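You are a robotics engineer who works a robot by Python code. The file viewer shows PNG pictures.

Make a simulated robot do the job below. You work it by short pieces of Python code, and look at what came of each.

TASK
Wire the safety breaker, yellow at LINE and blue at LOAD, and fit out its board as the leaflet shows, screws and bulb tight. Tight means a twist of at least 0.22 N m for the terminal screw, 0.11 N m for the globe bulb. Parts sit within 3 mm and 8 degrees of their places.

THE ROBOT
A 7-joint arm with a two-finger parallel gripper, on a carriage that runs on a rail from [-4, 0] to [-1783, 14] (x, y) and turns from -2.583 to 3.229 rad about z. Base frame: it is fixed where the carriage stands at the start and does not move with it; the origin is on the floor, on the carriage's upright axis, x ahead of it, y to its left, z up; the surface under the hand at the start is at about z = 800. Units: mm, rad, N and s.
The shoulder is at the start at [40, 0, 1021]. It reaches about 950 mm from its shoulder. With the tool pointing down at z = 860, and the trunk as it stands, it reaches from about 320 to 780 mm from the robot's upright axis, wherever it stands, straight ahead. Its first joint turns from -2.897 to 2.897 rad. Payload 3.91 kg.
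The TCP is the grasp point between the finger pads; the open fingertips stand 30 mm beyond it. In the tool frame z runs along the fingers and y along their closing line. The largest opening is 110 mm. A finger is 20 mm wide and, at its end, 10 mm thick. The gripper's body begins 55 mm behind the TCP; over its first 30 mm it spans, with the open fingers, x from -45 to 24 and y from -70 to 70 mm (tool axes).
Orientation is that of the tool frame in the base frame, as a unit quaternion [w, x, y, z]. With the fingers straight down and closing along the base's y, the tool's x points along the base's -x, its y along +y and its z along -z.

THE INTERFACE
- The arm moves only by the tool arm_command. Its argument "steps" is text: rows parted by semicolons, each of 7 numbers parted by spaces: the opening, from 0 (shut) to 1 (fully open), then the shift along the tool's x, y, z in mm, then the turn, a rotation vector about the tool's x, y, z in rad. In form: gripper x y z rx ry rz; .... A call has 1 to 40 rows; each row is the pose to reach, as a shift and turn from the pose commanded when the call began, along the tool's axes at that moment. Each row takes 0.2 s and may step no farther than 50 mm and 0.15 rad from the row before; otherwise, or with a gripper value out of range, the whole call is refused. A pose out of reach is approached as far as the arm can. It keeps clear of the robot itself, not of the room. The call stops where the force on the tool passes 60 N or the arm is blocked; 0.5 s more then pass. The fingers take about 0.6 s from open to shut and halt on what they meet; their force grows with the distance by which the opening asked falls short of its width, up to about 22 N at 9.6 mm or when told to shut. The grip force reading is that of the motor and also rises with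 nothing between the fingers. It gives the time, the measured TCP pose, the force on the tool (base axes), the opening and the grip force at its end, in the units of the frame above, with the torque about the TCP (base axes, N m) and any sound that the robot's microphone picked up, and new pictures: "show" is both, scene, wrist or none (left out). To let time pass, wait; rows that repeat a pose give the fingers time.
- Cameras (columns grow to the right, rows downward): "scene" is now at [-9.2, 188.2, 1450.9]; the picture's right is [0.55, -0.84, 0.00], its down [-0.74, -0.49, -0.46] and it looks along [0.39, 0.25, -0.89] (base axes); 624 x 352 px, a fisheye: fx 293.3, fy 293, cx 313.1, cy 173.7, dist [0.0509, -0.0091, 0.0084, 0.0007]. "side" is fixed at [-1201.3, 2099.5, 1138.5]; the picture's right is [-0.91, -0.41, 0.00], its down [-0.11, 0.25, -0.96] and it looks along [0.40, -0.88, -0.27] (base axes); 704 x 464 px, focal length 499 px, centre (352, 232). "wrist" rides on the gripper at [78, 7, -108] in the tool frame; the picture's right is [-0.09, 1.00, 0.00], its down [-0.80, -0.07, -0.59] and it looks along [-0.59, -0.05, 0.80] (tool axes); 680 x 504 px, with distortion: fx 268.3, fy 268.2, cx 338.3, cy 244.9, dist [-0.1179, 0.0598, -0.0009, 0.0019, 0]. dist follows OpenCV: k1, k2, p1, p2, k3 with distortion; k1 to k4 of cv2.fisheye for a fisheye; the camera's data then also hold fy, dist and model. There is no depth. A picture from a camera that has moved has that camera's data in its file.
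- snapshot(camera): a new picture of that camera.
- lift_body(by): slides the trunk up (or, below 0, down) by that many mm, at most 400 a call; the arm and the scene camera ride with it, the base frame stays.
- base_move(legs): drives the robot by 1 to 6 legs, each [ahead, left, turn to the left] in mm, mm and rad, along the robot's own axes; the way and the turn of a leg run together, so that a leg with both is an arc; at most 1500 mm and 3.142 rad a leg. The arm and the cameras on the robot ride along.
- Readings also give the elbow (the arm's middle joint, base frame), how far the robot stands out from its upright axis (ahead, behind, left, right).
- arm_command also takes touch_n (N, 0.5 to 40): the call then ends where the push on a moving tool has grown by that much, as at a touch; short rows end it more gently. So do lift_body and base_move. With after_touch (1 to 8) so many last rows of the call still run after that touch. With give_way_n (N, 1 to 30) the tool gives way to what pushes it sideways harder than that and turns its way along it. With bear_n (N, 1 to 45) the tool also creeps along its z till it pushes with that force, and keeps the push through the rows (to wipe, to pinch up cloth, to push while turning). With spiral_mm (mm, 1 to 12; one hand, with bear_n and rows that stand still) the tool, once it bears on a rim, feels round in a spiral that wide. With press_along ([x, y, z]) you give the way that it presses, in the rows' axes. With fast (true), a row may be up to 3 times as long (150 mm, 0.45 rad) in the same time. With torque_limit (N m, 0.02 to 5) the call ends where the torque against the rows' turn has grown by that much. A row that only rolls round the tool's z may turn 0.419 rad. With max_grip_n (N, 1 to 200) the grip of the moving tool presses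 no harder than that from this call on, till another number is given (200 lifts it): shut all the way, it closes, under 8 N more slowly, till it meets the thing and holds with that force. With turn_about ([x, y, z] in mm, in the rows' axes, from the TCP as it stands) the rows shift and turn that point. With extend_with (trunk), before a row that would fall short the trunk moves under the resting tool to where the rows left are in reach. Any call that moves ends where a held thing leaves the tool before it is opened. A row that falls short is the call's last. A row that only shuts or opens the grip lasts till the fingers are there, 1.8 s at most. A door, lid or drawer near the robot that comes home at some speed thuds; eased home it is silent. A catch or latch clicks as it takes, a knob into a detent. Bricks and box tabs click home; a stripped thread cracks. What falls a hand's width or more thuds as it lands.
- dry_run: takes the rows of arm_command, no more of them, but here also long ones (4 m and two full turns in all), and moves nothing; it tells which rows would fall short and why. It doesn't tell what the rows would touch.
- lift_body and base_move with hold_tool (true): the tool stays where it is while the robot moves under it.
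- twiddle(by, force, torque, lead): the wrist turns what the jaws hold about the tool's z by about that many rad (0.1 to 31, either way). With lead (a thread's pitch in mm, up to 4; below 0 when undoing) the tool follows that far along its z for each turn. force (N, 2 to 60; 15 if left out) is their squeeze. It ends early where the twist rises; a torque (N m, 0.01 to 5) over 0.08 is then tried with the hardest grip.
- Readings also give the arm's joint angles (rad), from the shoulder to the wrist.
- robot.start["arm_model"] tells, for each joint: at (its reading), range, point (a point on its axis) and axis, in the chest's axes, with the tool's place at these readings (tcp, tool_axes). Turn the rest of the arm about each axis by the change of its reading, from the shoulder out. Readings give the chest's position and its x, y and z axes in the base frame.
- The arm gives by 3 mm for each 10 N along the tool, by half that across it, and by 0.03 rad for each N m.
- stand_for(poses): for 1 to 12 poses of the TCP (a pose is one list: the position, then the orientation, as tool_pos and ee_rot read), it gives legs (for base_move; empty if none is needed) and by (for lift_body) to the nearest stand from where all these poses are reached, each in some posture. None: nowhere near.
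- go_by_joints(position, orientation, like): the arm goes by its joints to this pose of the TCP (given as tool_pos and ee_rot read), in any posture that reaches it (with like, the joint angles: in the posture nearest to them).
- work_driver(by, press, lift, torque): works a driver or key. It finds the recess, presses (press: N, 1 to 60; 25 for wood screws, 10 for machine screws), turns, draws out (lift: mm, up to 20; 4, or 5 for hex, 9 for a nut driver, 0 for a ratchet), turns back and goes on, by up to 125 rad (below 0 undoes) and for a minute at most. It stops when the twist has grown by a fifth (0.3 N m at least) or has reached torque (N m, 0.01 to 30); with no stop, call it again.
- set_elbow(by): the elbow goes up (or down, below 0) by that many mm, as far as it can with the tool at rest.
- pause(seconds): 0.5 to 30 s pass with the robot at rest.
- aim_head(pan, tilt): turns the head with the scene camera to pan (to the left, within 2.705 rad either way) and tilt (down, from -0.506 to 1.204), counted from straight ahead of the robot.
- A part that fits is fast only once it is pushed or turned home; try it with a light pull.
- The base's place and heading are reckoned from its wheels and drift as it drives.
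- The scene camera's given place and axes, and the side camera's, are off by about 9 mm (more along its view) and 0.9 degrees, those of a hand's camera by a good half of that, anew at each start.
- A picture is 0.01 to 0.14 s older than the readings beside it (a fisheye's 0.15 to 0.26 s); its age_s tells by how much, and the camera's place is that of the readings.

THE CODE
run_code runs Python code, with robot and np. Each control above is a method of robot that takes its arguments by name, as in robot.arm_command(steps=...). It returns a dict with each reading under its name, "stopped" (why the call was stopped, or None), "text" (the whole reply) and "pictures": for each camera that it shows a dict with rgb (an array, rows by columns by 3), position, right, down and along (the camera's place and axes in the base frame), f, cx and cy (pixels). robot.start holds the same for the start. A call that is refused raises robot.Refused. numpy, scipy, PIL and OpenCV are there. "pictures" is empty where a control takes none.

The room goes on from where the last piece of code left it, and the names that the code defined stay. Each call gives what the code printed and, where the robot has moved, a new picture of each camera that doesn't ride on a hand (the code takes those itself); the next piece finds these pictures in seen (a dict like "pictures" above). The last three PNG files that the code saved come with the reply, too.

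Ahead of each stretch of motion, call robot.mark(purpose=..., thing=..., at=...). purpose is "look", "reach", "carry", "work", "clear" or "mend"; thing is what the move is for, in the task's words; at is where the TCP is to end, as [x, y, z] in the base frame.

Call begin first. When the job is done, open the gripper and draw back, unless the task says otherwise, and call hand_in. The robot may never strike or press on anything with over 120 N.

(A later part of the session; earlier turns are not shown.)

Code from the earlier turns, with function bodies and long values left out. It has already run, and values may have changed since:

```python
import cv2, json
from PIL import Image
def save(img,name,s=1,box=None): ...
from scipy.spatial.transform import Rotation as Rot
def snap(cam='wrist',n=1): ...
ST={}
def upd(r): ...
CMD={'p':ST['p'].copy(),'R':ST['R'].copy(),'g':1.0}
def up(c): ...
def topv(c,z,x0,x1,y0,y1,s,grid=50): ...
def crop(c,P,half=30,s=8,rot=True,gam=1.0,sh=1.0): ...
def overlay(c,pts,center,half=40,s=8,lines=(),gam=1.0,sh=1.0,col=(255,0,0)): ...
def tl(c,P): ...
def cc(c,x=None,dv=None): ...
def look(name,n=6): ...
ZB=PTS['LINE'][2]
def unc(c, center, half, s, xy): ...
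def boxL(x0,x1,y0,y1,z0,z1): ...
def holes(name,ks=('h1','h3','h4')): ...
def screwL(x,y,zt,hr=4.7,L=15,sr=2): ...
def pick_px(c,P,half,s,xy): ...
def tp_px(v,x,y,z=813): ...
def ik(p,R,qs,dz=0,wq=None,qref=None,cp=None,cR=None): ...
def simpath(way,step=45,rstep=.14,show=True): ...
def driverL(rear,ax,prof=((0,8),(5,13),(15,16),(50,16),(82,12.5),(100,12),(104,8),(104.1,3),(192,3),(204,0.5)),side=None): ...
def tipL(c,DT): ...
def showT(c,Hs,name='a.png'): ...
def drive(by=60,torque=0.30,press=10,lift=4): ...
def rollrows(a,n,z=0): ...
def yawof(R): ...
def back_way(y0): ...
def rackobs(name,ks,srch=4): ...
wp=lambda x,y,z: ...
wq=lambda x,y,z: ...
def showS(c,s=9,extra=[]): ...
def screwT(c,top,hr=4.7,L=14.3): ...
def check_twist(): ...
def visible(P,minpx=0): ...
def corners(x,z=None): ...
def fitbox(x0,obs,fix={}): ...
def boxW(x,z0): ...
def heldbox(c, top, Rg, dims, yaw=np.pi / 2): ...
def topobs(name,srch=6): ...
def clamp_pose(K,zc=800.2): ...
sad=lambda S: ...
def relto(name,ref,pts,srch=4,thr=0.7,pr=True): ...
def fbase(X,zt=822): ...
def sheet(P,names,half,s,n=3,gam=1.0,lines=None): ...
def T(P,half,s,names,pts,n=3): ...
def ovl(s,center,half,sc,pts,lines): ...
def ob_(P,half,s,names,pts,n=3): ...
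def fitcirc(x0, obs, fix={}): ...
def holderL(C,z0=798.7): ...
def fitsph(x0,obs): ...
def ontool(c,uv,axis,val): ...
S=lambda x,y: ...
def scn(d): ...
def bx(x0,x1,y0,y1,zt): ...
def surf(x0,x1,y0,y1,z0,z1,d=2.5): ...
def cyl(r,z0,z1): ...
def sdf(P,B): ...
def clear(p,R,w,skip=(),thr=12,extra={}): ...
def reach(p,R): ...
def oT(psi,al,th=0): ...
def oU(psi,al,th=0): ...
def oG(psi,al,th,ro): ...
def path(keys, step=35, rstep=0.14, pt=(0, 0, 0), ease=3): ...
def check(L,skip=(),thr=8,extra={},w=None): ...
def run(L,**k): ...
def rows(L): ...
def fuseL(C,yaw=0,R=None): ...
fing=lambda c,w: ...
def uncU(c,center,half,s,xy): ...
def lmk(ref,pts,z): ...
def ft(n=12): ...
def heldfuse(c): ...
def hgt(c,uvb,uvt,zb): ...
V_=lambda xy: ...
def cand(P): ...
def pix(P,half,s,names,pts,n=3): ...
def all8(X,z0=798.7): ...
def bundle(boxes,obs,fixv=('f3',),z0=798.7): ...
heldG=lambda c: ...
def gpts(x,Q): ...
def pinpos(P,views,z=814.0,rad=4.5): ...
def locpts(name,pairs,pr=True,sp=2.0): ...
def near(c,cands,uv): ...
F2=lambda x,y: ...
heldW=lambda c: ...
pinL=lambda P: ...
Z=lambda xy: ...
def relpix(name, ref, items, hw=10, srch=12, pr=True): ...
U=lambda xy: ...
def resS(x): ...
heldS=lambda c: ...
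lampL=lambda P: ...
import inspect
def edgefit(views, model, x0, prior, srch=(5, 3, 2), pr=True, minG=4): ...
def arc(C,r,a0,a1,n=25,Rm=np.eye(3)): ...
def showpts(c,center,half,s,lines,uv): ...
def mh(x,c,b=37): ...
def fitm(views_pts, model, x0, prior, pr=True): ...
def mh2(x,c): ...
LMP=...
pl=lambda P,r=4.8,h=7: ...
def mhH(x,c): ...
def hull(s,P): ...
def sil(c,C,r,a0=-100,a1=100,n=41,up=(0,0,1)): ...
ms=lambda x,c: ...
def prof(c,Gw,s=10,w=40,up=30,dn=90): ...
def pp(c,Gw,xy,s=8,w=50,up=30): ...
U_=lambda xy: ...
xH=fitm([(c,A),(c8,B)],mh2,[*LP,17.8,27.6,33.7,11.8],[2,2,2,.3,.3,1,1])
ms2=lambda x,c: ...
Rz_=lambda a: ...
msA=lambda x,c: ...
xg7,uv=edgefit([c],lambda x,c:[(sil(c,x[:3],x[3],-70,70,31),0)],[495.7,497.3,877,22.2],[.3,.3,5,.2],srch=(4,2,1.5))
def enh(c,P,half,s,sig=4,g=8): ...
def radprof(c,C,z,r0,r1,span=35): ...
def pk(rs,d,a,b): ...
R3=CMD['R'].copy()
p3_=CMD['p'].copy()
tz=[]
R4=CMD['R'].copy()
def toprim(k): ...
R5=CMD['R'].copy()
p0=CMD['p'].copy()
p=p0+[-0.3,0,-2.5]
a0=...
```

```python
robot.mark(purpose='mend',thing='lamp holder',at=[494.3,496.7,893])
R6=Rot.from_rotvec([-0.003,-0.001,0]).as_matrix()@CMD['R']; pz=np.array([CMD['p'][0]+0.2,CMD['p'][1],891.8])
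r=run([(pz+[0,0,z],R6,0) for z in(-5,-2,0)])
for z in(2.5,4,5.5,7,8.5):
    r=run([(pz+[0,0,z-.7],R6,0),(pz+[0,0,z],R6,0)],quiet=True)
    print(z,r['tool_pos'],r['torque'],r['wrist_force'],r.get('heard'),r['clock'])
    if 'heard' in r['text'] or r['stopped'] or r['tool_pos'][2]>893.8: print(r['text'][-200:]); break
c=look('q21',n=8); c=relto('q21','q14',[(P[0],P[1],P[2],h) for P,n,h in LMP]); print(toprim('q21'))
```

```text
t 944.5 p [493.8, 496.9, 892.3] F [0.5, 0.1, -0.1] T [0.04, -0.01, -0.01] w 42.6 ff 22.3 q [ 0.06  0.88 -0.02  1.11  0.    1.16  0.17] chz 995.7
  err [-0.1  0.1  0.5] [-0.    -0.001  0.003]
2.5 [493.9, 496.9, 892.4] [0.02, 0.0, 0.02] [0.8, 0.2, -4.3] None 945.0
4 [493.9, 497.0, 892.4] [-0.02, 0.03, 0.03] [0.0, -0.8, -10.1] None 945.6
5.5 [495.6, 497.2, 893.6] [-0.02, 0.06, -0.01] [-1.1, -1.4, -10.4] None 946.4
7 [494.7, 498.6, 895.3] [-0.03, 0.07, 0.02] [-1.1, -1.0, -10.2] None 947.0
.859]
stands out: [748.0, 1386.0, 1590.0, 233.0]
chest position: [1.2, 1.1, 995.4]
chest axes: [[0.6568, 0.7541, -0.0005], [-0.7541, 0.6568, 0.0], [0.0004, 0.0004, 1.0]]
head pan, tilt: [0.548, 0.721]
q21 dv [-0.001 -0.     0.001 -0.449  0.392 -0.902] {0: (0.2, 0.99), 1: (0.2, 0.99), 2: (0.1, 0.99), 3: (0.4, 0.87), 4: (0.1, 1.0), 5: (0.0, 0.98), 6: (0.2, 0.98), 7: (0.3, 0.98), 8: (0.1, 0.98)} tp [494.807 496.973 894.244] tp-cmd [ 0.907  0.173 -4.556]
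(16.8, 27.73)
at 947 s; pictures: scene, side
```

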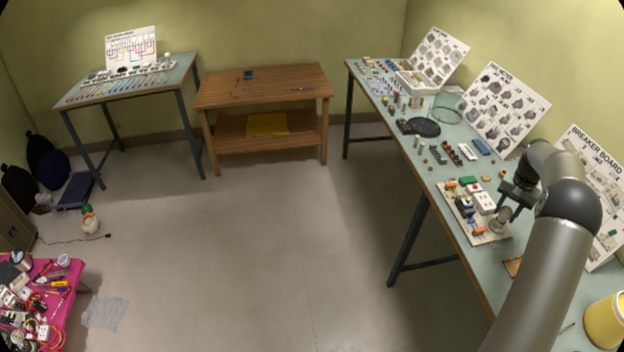

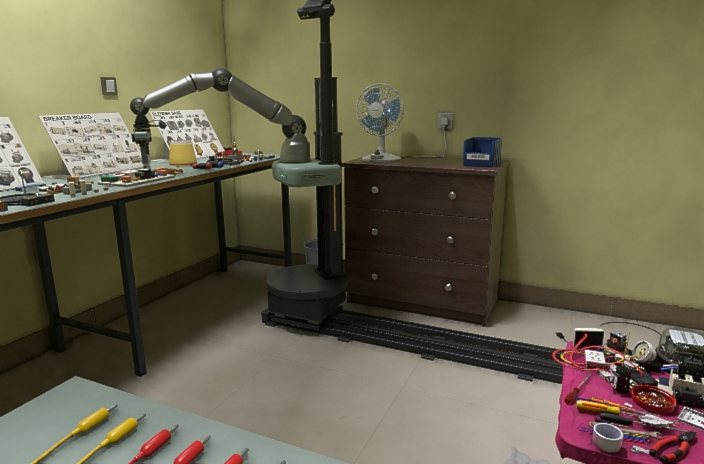

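```python
robot.mark(purpose='work',thing='lamp holder',at=[494.3,496.8,892])
pz=pz+[0.2,0,0]
r=run([(pz+[0,0,z],R6,0) for z in(4,0,-3,-5.5,-7.5,-9,-10,-10.5)])
c=look('q22',n=8); c=relto('q22','q14',[(P[0],P[1],P[2],h) for P,n,h in LMP]); print(toprim('q22'))
```

```text
!! off [ 1.2  0.7 11.1]
t 948.9 p [495.3, 497.5, 892.4] F [-2.9, -1.1, 18.8] T [0.03, -0.03, 0.0] w 42.6 ff 22.9 q [ 0.06  0.88 -0.02  1.11  0.    1.14  0.17] chz 996.1
  err [ 1.2  0.7 11.1] [ 0.011 -0.01   0.003]
q22 dv [-0.001 -0.     0.002 -0.388 -1.59  -0.595] {0: (0.2, 0.99), 1: (0.2, 0.99), 2: (0.2, 1.0), 3: (0.4, 0.88), 4: (0.1, 1.0), 5: (0.2, 0.98), 6: (0.2, 0.99), 7: (0.3, 0.98), 8: (0.1, 0.99)} tp [495.169 497.085 891.838] tp-cmd [ 1.069  0.285 10.538]
(17.52, 28.38)
at 949 s; pictures: scene, side
```

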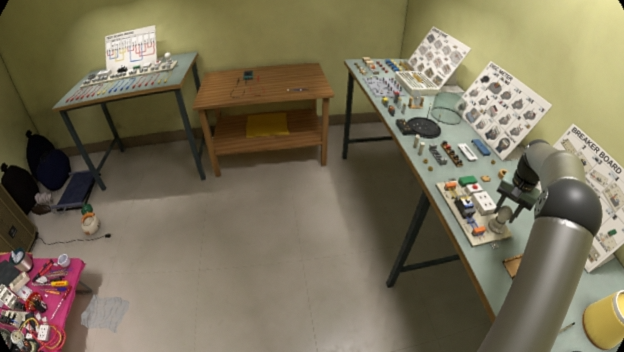

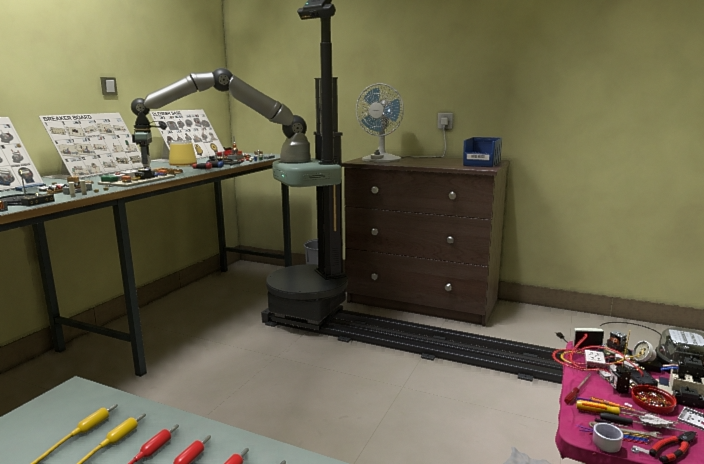

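```python
robot.mark(purpose='work',thing='globe bulb',at=[495.3,497.5,891.6])
p=CMD['p']+[-0.4,-0.15,-1.5]; a0=0; TZ=[]
for a in(0.6,0.9,1.1,1.3):
    n=max(1,int(np.ceil((a-a0-0.015)/0.1)))
    L=[(p-[0,0,0.5*x],R6@Rz_(x),0) for x in list(np.linspace(a0,a-0.015,n+1)[1:])+[a-0.005,a]]
    r=upd(robot.arm_command(steps=rows(L))); CMD['p'],CMD['R'],CMD['g']=L[-1]; a0=a; TZ.append(r['torque'][2])
    print(a,round(Rot.from_matrix(R6.T@ST['R']).as_rotvec()[2],3),r['tool_pos'],r['torque'],r['wrist_force'],r.get('heard'),r['stopped'],r['clock'])
    if 'heard' in r['text'] or r['stopped'] or TZ[-1]>=0.2: break
```

```text
0.6 0.593 [493.1, 497.3, 891.2] [-0.32, -0.03, 0.04] [-1.9, -1.0, 17.8] None None 950.7
0.9 0.894 [493.1, 497.8, 890.9] [-0.37, 0.01, 0.16] [-2.8, -0.9, 17.5] None None 952.0
1.1 1.089 [493.1, 498.4, 892.2] [-0.35, 0.16, 0.16] [-1.3, -1.0, 18.5] None None 953.0
1.3 1.288 [493.3, 498.4, 891.9] [-0.26, 0.09, 0.22] [-1.0, 1.6, 17.9] None None 953.9
at 954 s; pictures: scene, side
```

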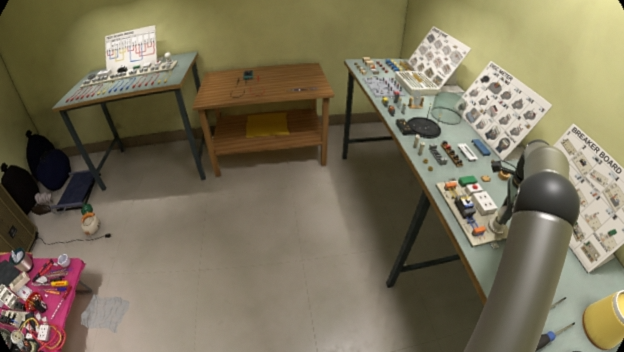

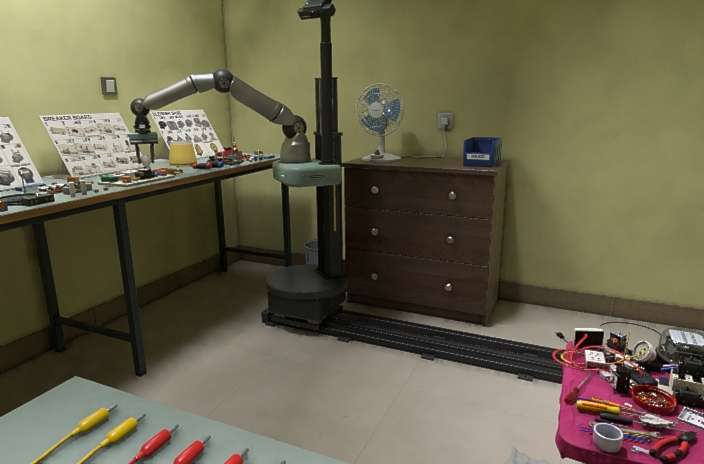

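```python
robot.mark(purpose='clear',thing='globe bulb',at=[455,535,995])
R7=CMD['R'].copy(); p0=CMD['p'].copy(); p1=np.array([494.2,497.2,890.8])
r=run([(p0+(p1-p0)*s,R7,0) for s in(.4,.8,1)]+[(p1,R7,64/110)])
psi=np.degrees(np.arctan2(-R7[1,0],-R7[0,0])); print(psi)
keys=[[*p1,psi,0,0,0,64/110],[494,498,935,psi+6,0,0,0,75/110],[455,535,995,0,0,0,0,1]]
LE=path(keys,step=30,rstep=0.13)
print([clear(p,R,g*110,thr=8)[:1] for p,R,g in LE],robot.dry_run(steps=rows(LE))['text'])
if r['gripper_width']>58:
    r=run(LE)
    c=look('z1',n=12); c=relto('z1','g3',[(P[0],P[1],P[2],h) for P,n,h in LMP])
    save(np.rot90(c['rgb'],2).copy(),'a.png',2)
    save(crop(c,(460,586,825),150,5),'b.png')
```

```text
t 955.2 p [494.4, 496.9, 890.8] F [-0.1, -0.5, 0.0] T [-0.02, 0.01, 0.03] w 63.7 ff 0.1 q [-0.09  0.9  -0.3   1.11  0.24  1.17  1.34] chz 996.5
  err [ 0.2 -0.3  0. ] [ 0.002  0.002 -0.   ]
-39.500185458999404
[[], [], [], [], [], [], [], [], []] every row is in reach
t 957.2 p [455.7, 534.6, 995.0] F [0.4, -0.2, -0.2] T [0.02, 0.02, -0.01] w 109.6 ff 0.0 q [-0.09  0.82 -0.16  0.95  0.12  1.38  0.8 ] chz 996.5
  err [ 0.7 -0.4  0. ] [ 0.002 -0.002  0.004]
z1 dv [ 0.    -0.001  0.001  1.119 -0.075  0.097] {0: (0.0, 0.95), 1: (0.2, 0.92), 2: (0.0, 0.98), 3: (0.1, 0.96), 4: (0.8, 0.92), 5: (0.3, 0.94)} tp [456.402 534.86  995.137] tp-cmd [ 1.402 -0.14   0.137]
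at 957 s; pictures: scene, side, a.png, b.png
```

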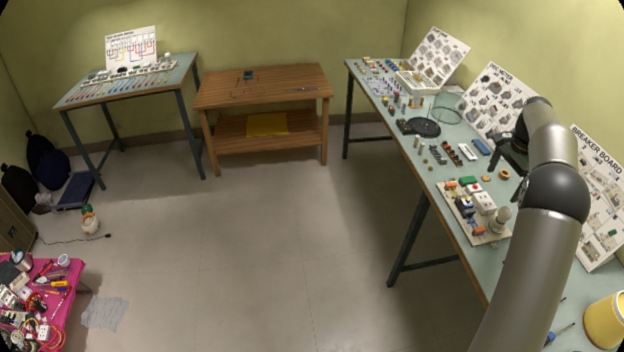

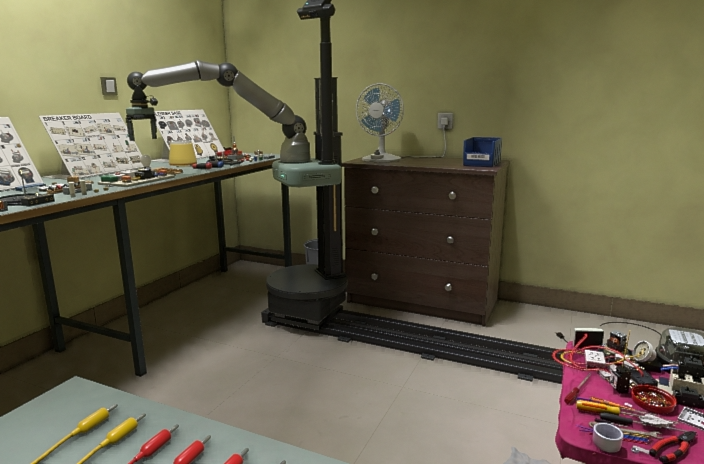

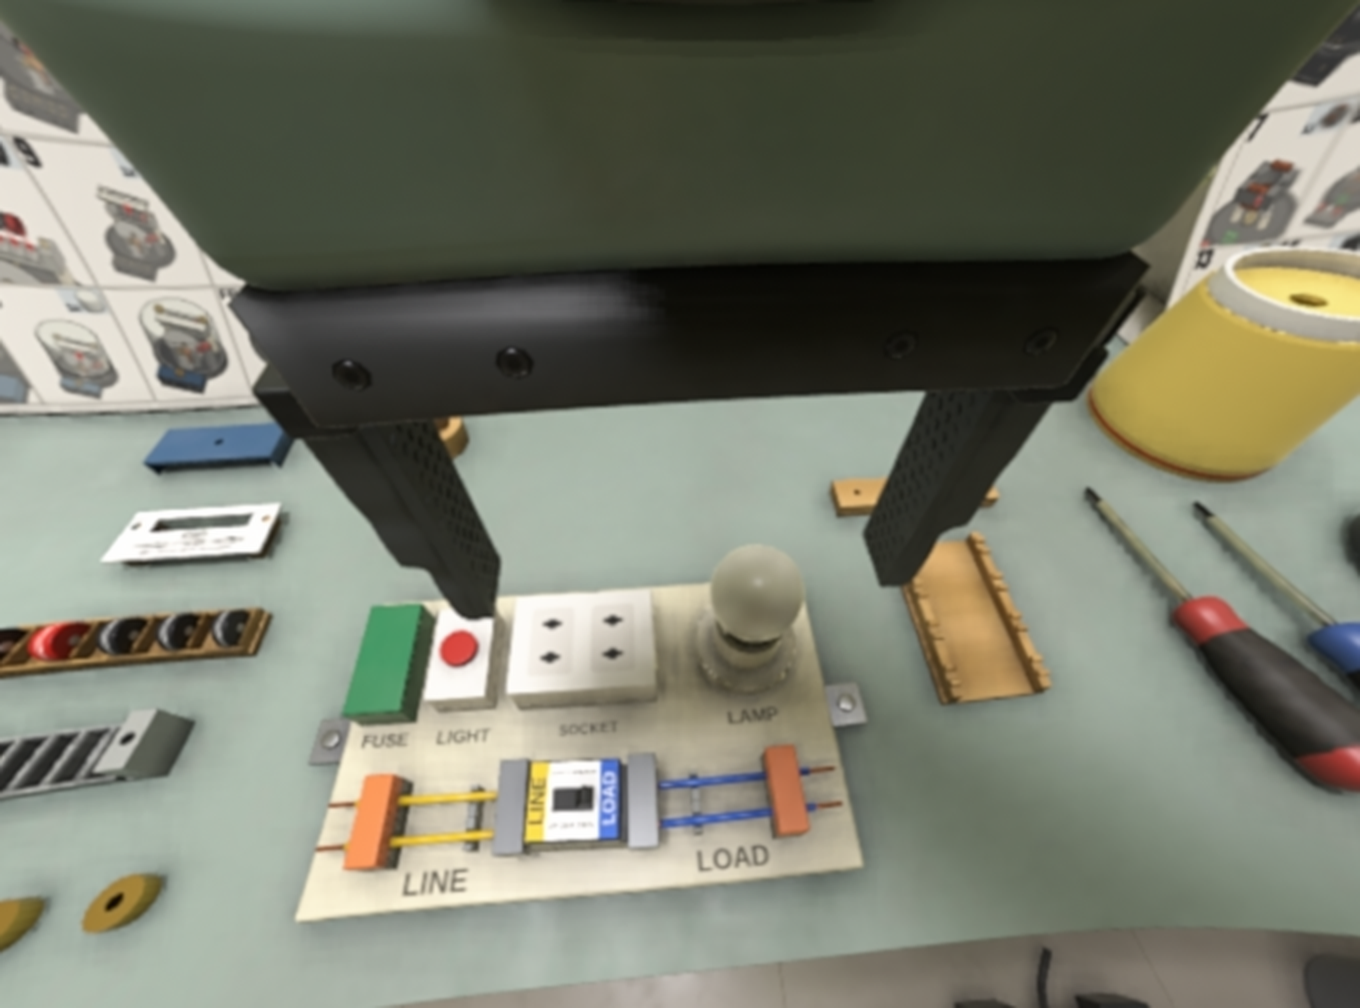

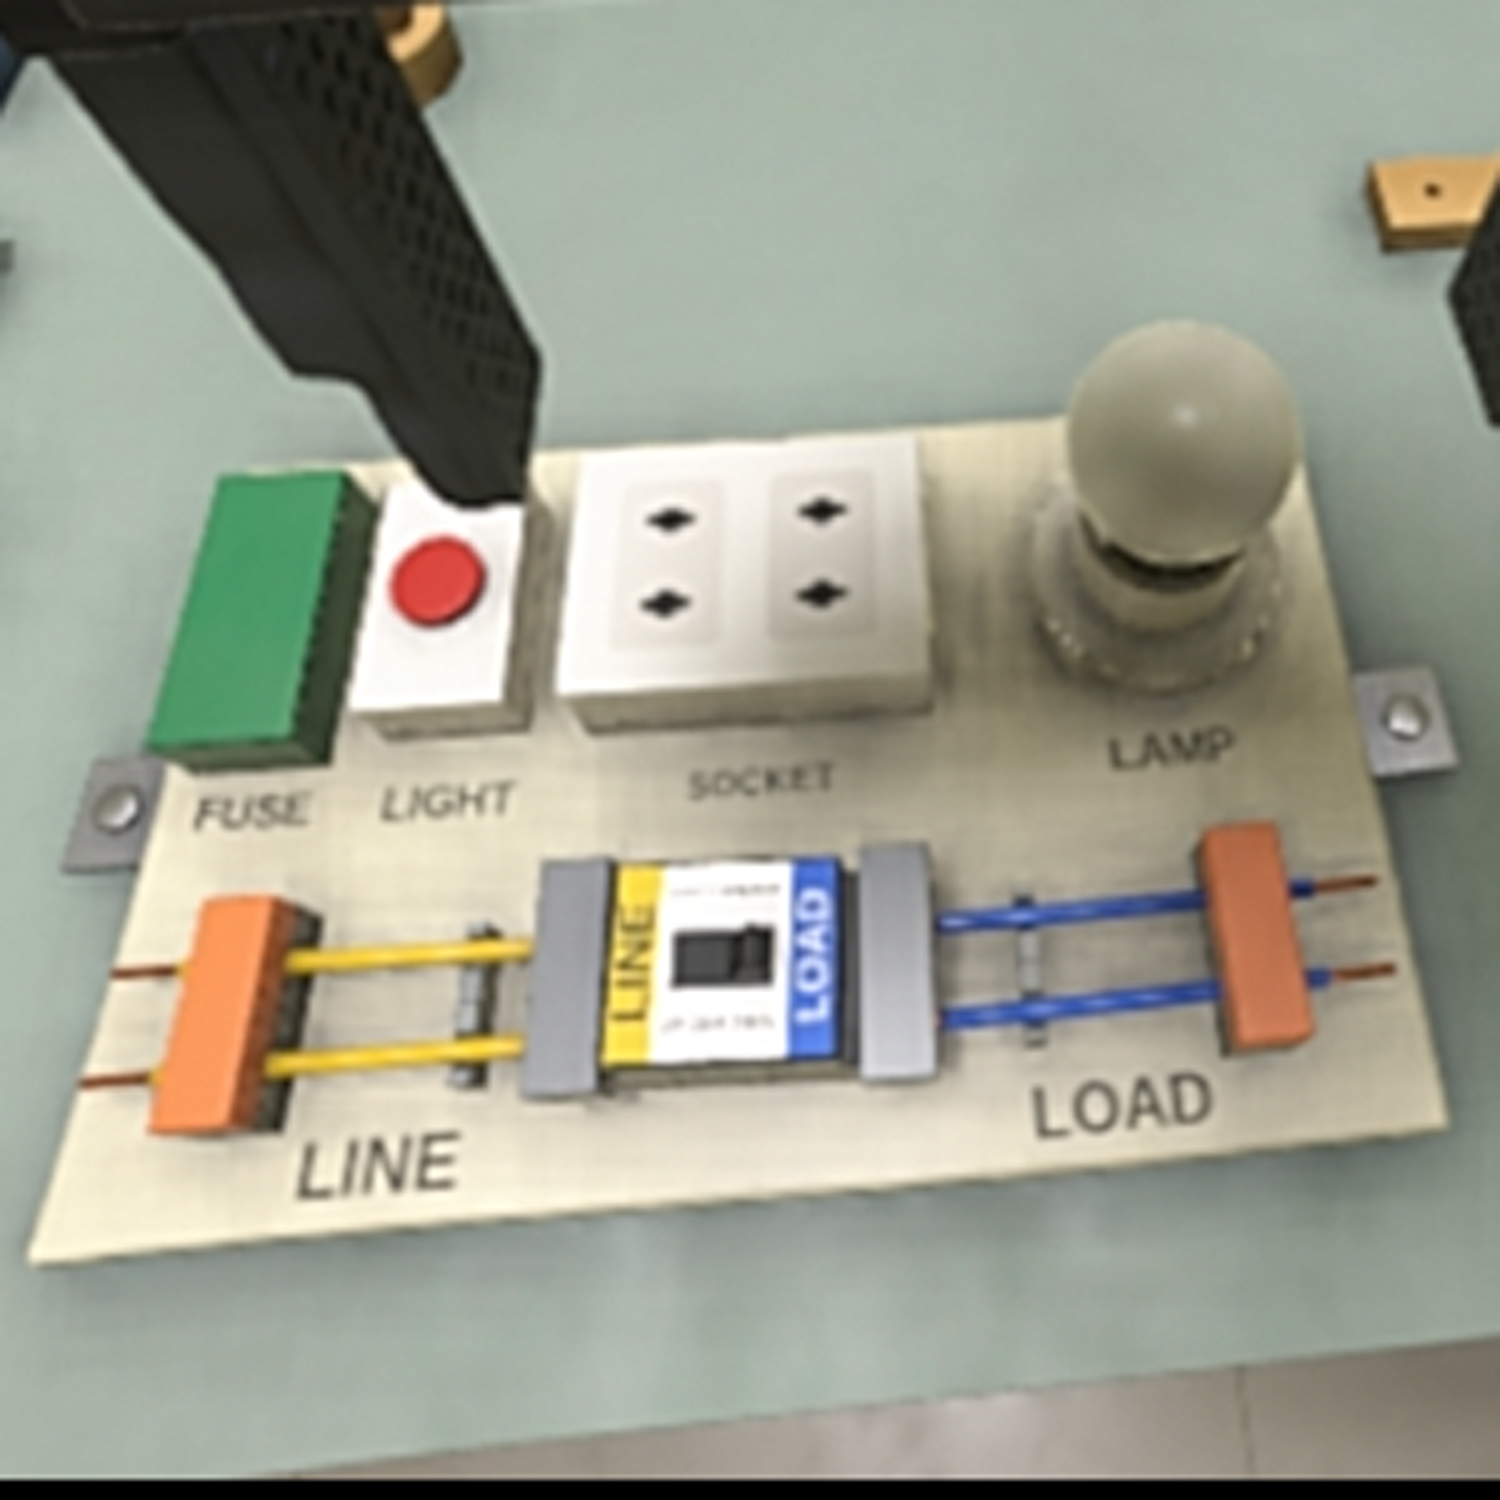

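```python
c=cc('z1')
xz,uv=edgefit([c],msA,[495.7,497.3,877,22.2],[.5,.5,5,.2],srch=(3,2,1.5))
L_=[m[::15] for m in mh2(xH,c)][:3]+[sil(c,xg7[:3],22.2,-180,180)]+boxL(469.75,524,548.4,622.7,ZB,837.6)
i1=overlay(c,[],(496,560,835),90,5,L_)
i2=crop(cc('q9'),tuple(F2(1265,335)),60,7); i3=crop(cc('p1'),tuple(F2(1155,535)),80,5)
pad=lambda im:np.pad(im,((0,900-im.shape[0]),(0,0),(0,0)))
save(np.hstack([i1,pad(i2)]),'a.png')
s0=robot.start['pictures']['side']['rgb']; s1=snap('side',6)['rgb']
d=np.abs(cv2.GaussianBlur(s0,(0,0),1).astype(int)-cv2.GaussianBlur(s1,(0,0),1)).max(2)
save(np.vstack([np.hstack([s0,s1]),np.hstack([np.dstack([np.clip(d*4,0,255).astype(np.uint8)]*3),s1*0])]),'c.png')
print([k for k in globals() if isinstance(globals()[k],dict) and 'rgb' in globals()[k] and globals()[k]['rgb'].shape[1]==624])
```

```text
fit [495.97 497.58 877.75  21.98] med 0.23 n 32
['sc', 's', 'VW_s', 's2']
at 957 s; pictures: a.png, c.png
```

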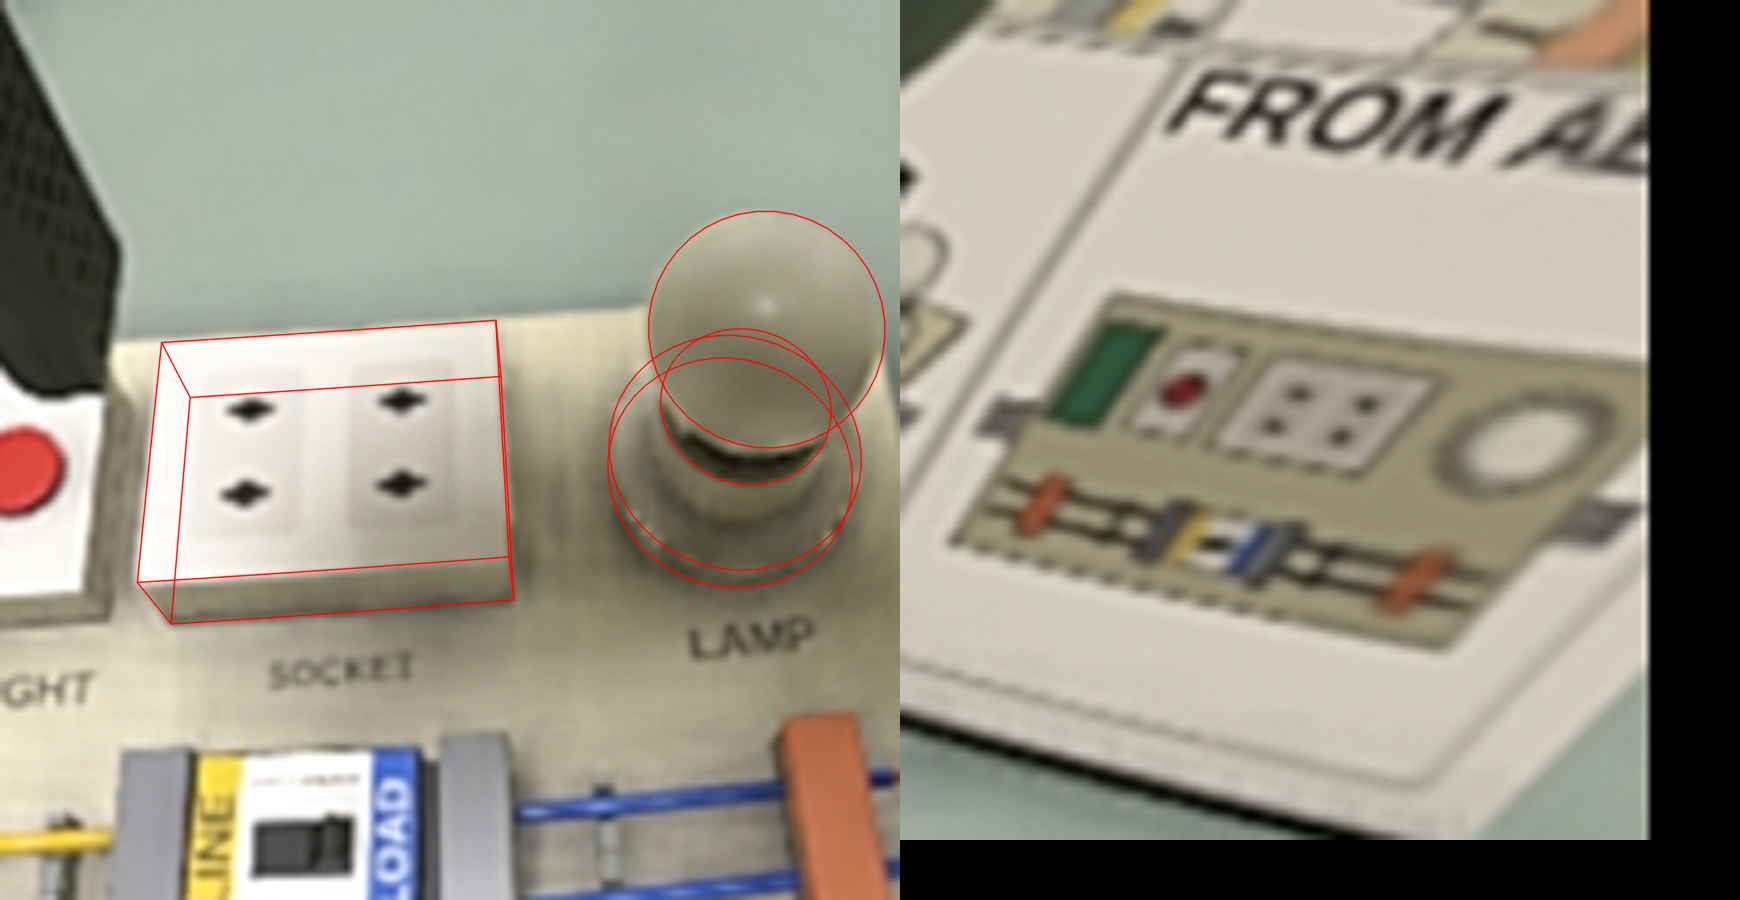

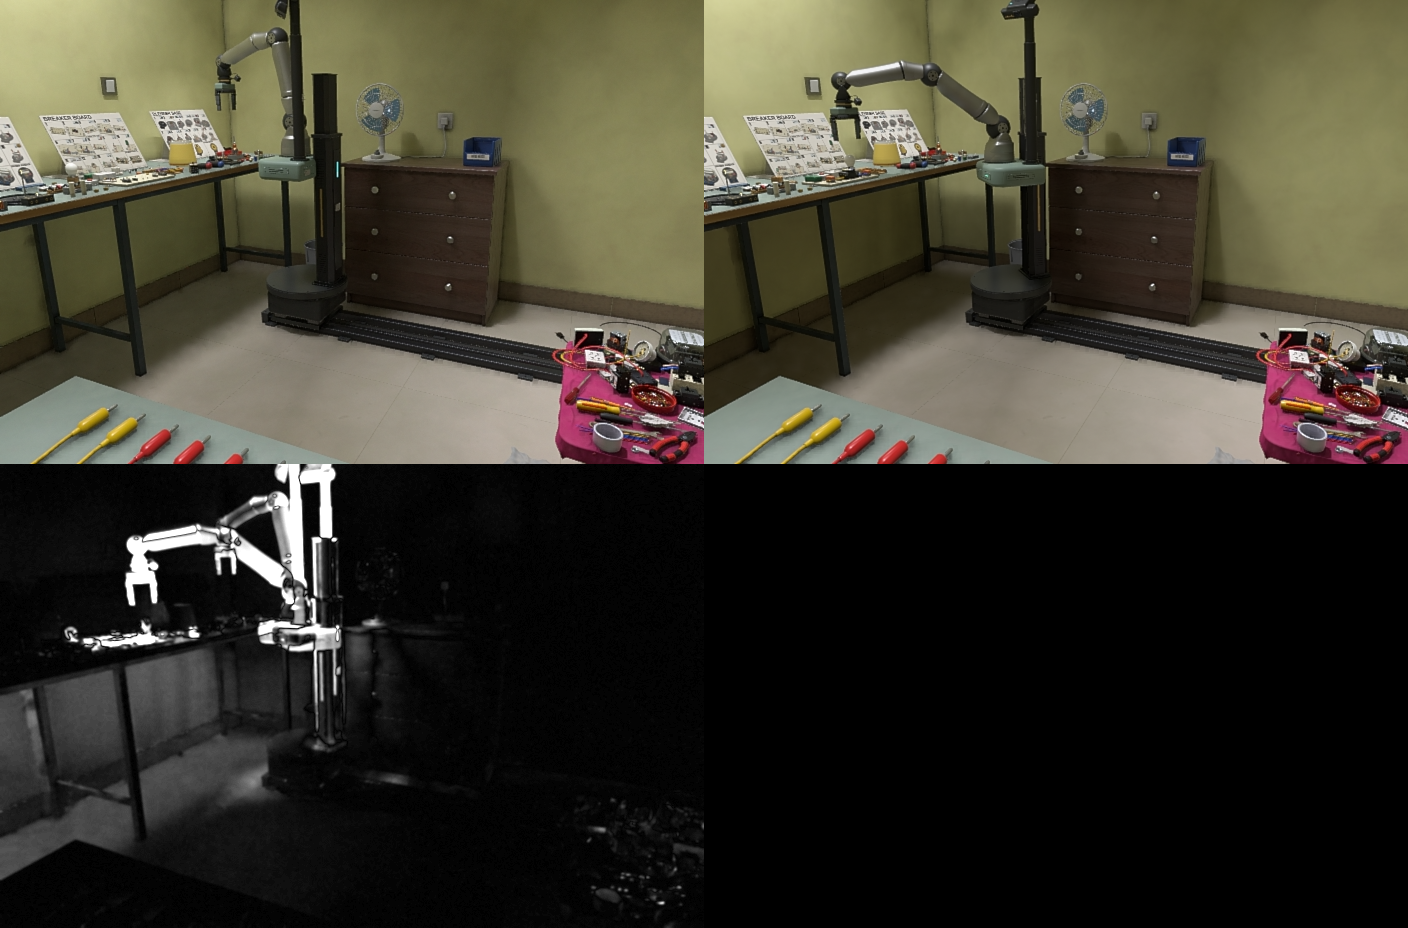

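```python
b=(40,140,280,200)
z=lambda im:np.array(Image.fromarray(im).crop(b).resize((1440,360),Image.LANCZOS))
save(np.vstack([z(s0),z(s1)]),'c.png')
ims=[]
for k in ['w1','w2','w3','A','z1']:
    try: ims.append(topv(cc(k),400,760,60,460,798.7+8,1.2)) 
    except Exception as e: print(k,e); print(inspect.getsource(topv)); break
if ims: save(np.hstack(ims),'s.png')
```

```text
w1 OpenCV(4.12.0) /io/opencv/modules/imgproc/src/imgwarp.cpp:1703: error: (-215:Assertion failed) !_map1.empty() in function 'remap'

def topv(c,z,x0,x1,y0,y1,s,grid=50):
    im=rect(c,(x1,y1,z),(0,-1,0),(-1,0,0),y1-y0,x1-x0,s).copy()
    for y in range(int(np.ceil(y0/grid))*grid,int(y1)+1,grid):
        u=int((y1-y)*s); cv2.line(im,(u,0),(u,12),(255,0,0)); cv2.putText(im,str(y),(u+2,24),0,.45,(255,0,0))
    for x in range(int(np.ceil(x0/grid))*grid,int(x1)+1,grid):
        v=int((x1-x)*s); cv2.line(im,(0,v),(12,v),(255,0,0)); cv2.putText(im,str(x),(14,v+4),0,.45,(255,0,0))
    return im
at 957 s; pictures: c.png
```

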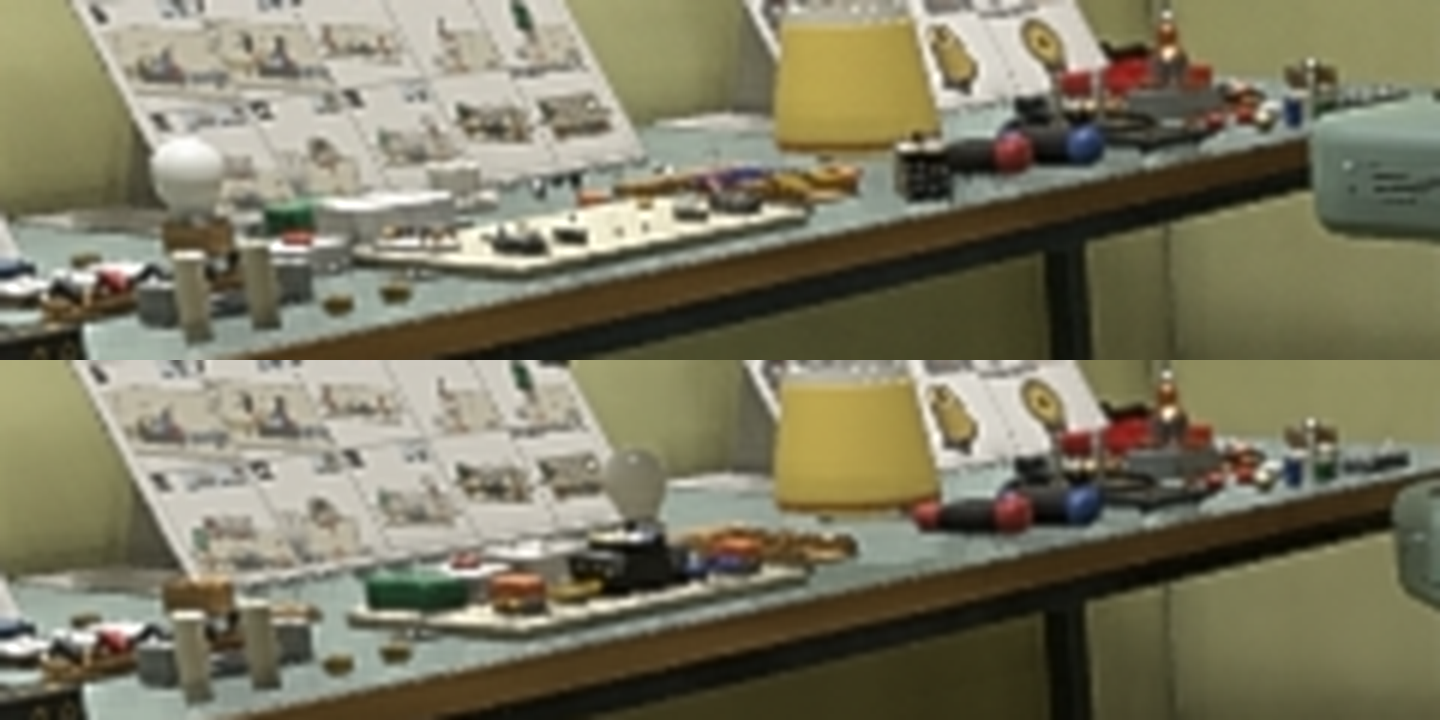

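Request:
hand_in()

```text
Handed in.
```

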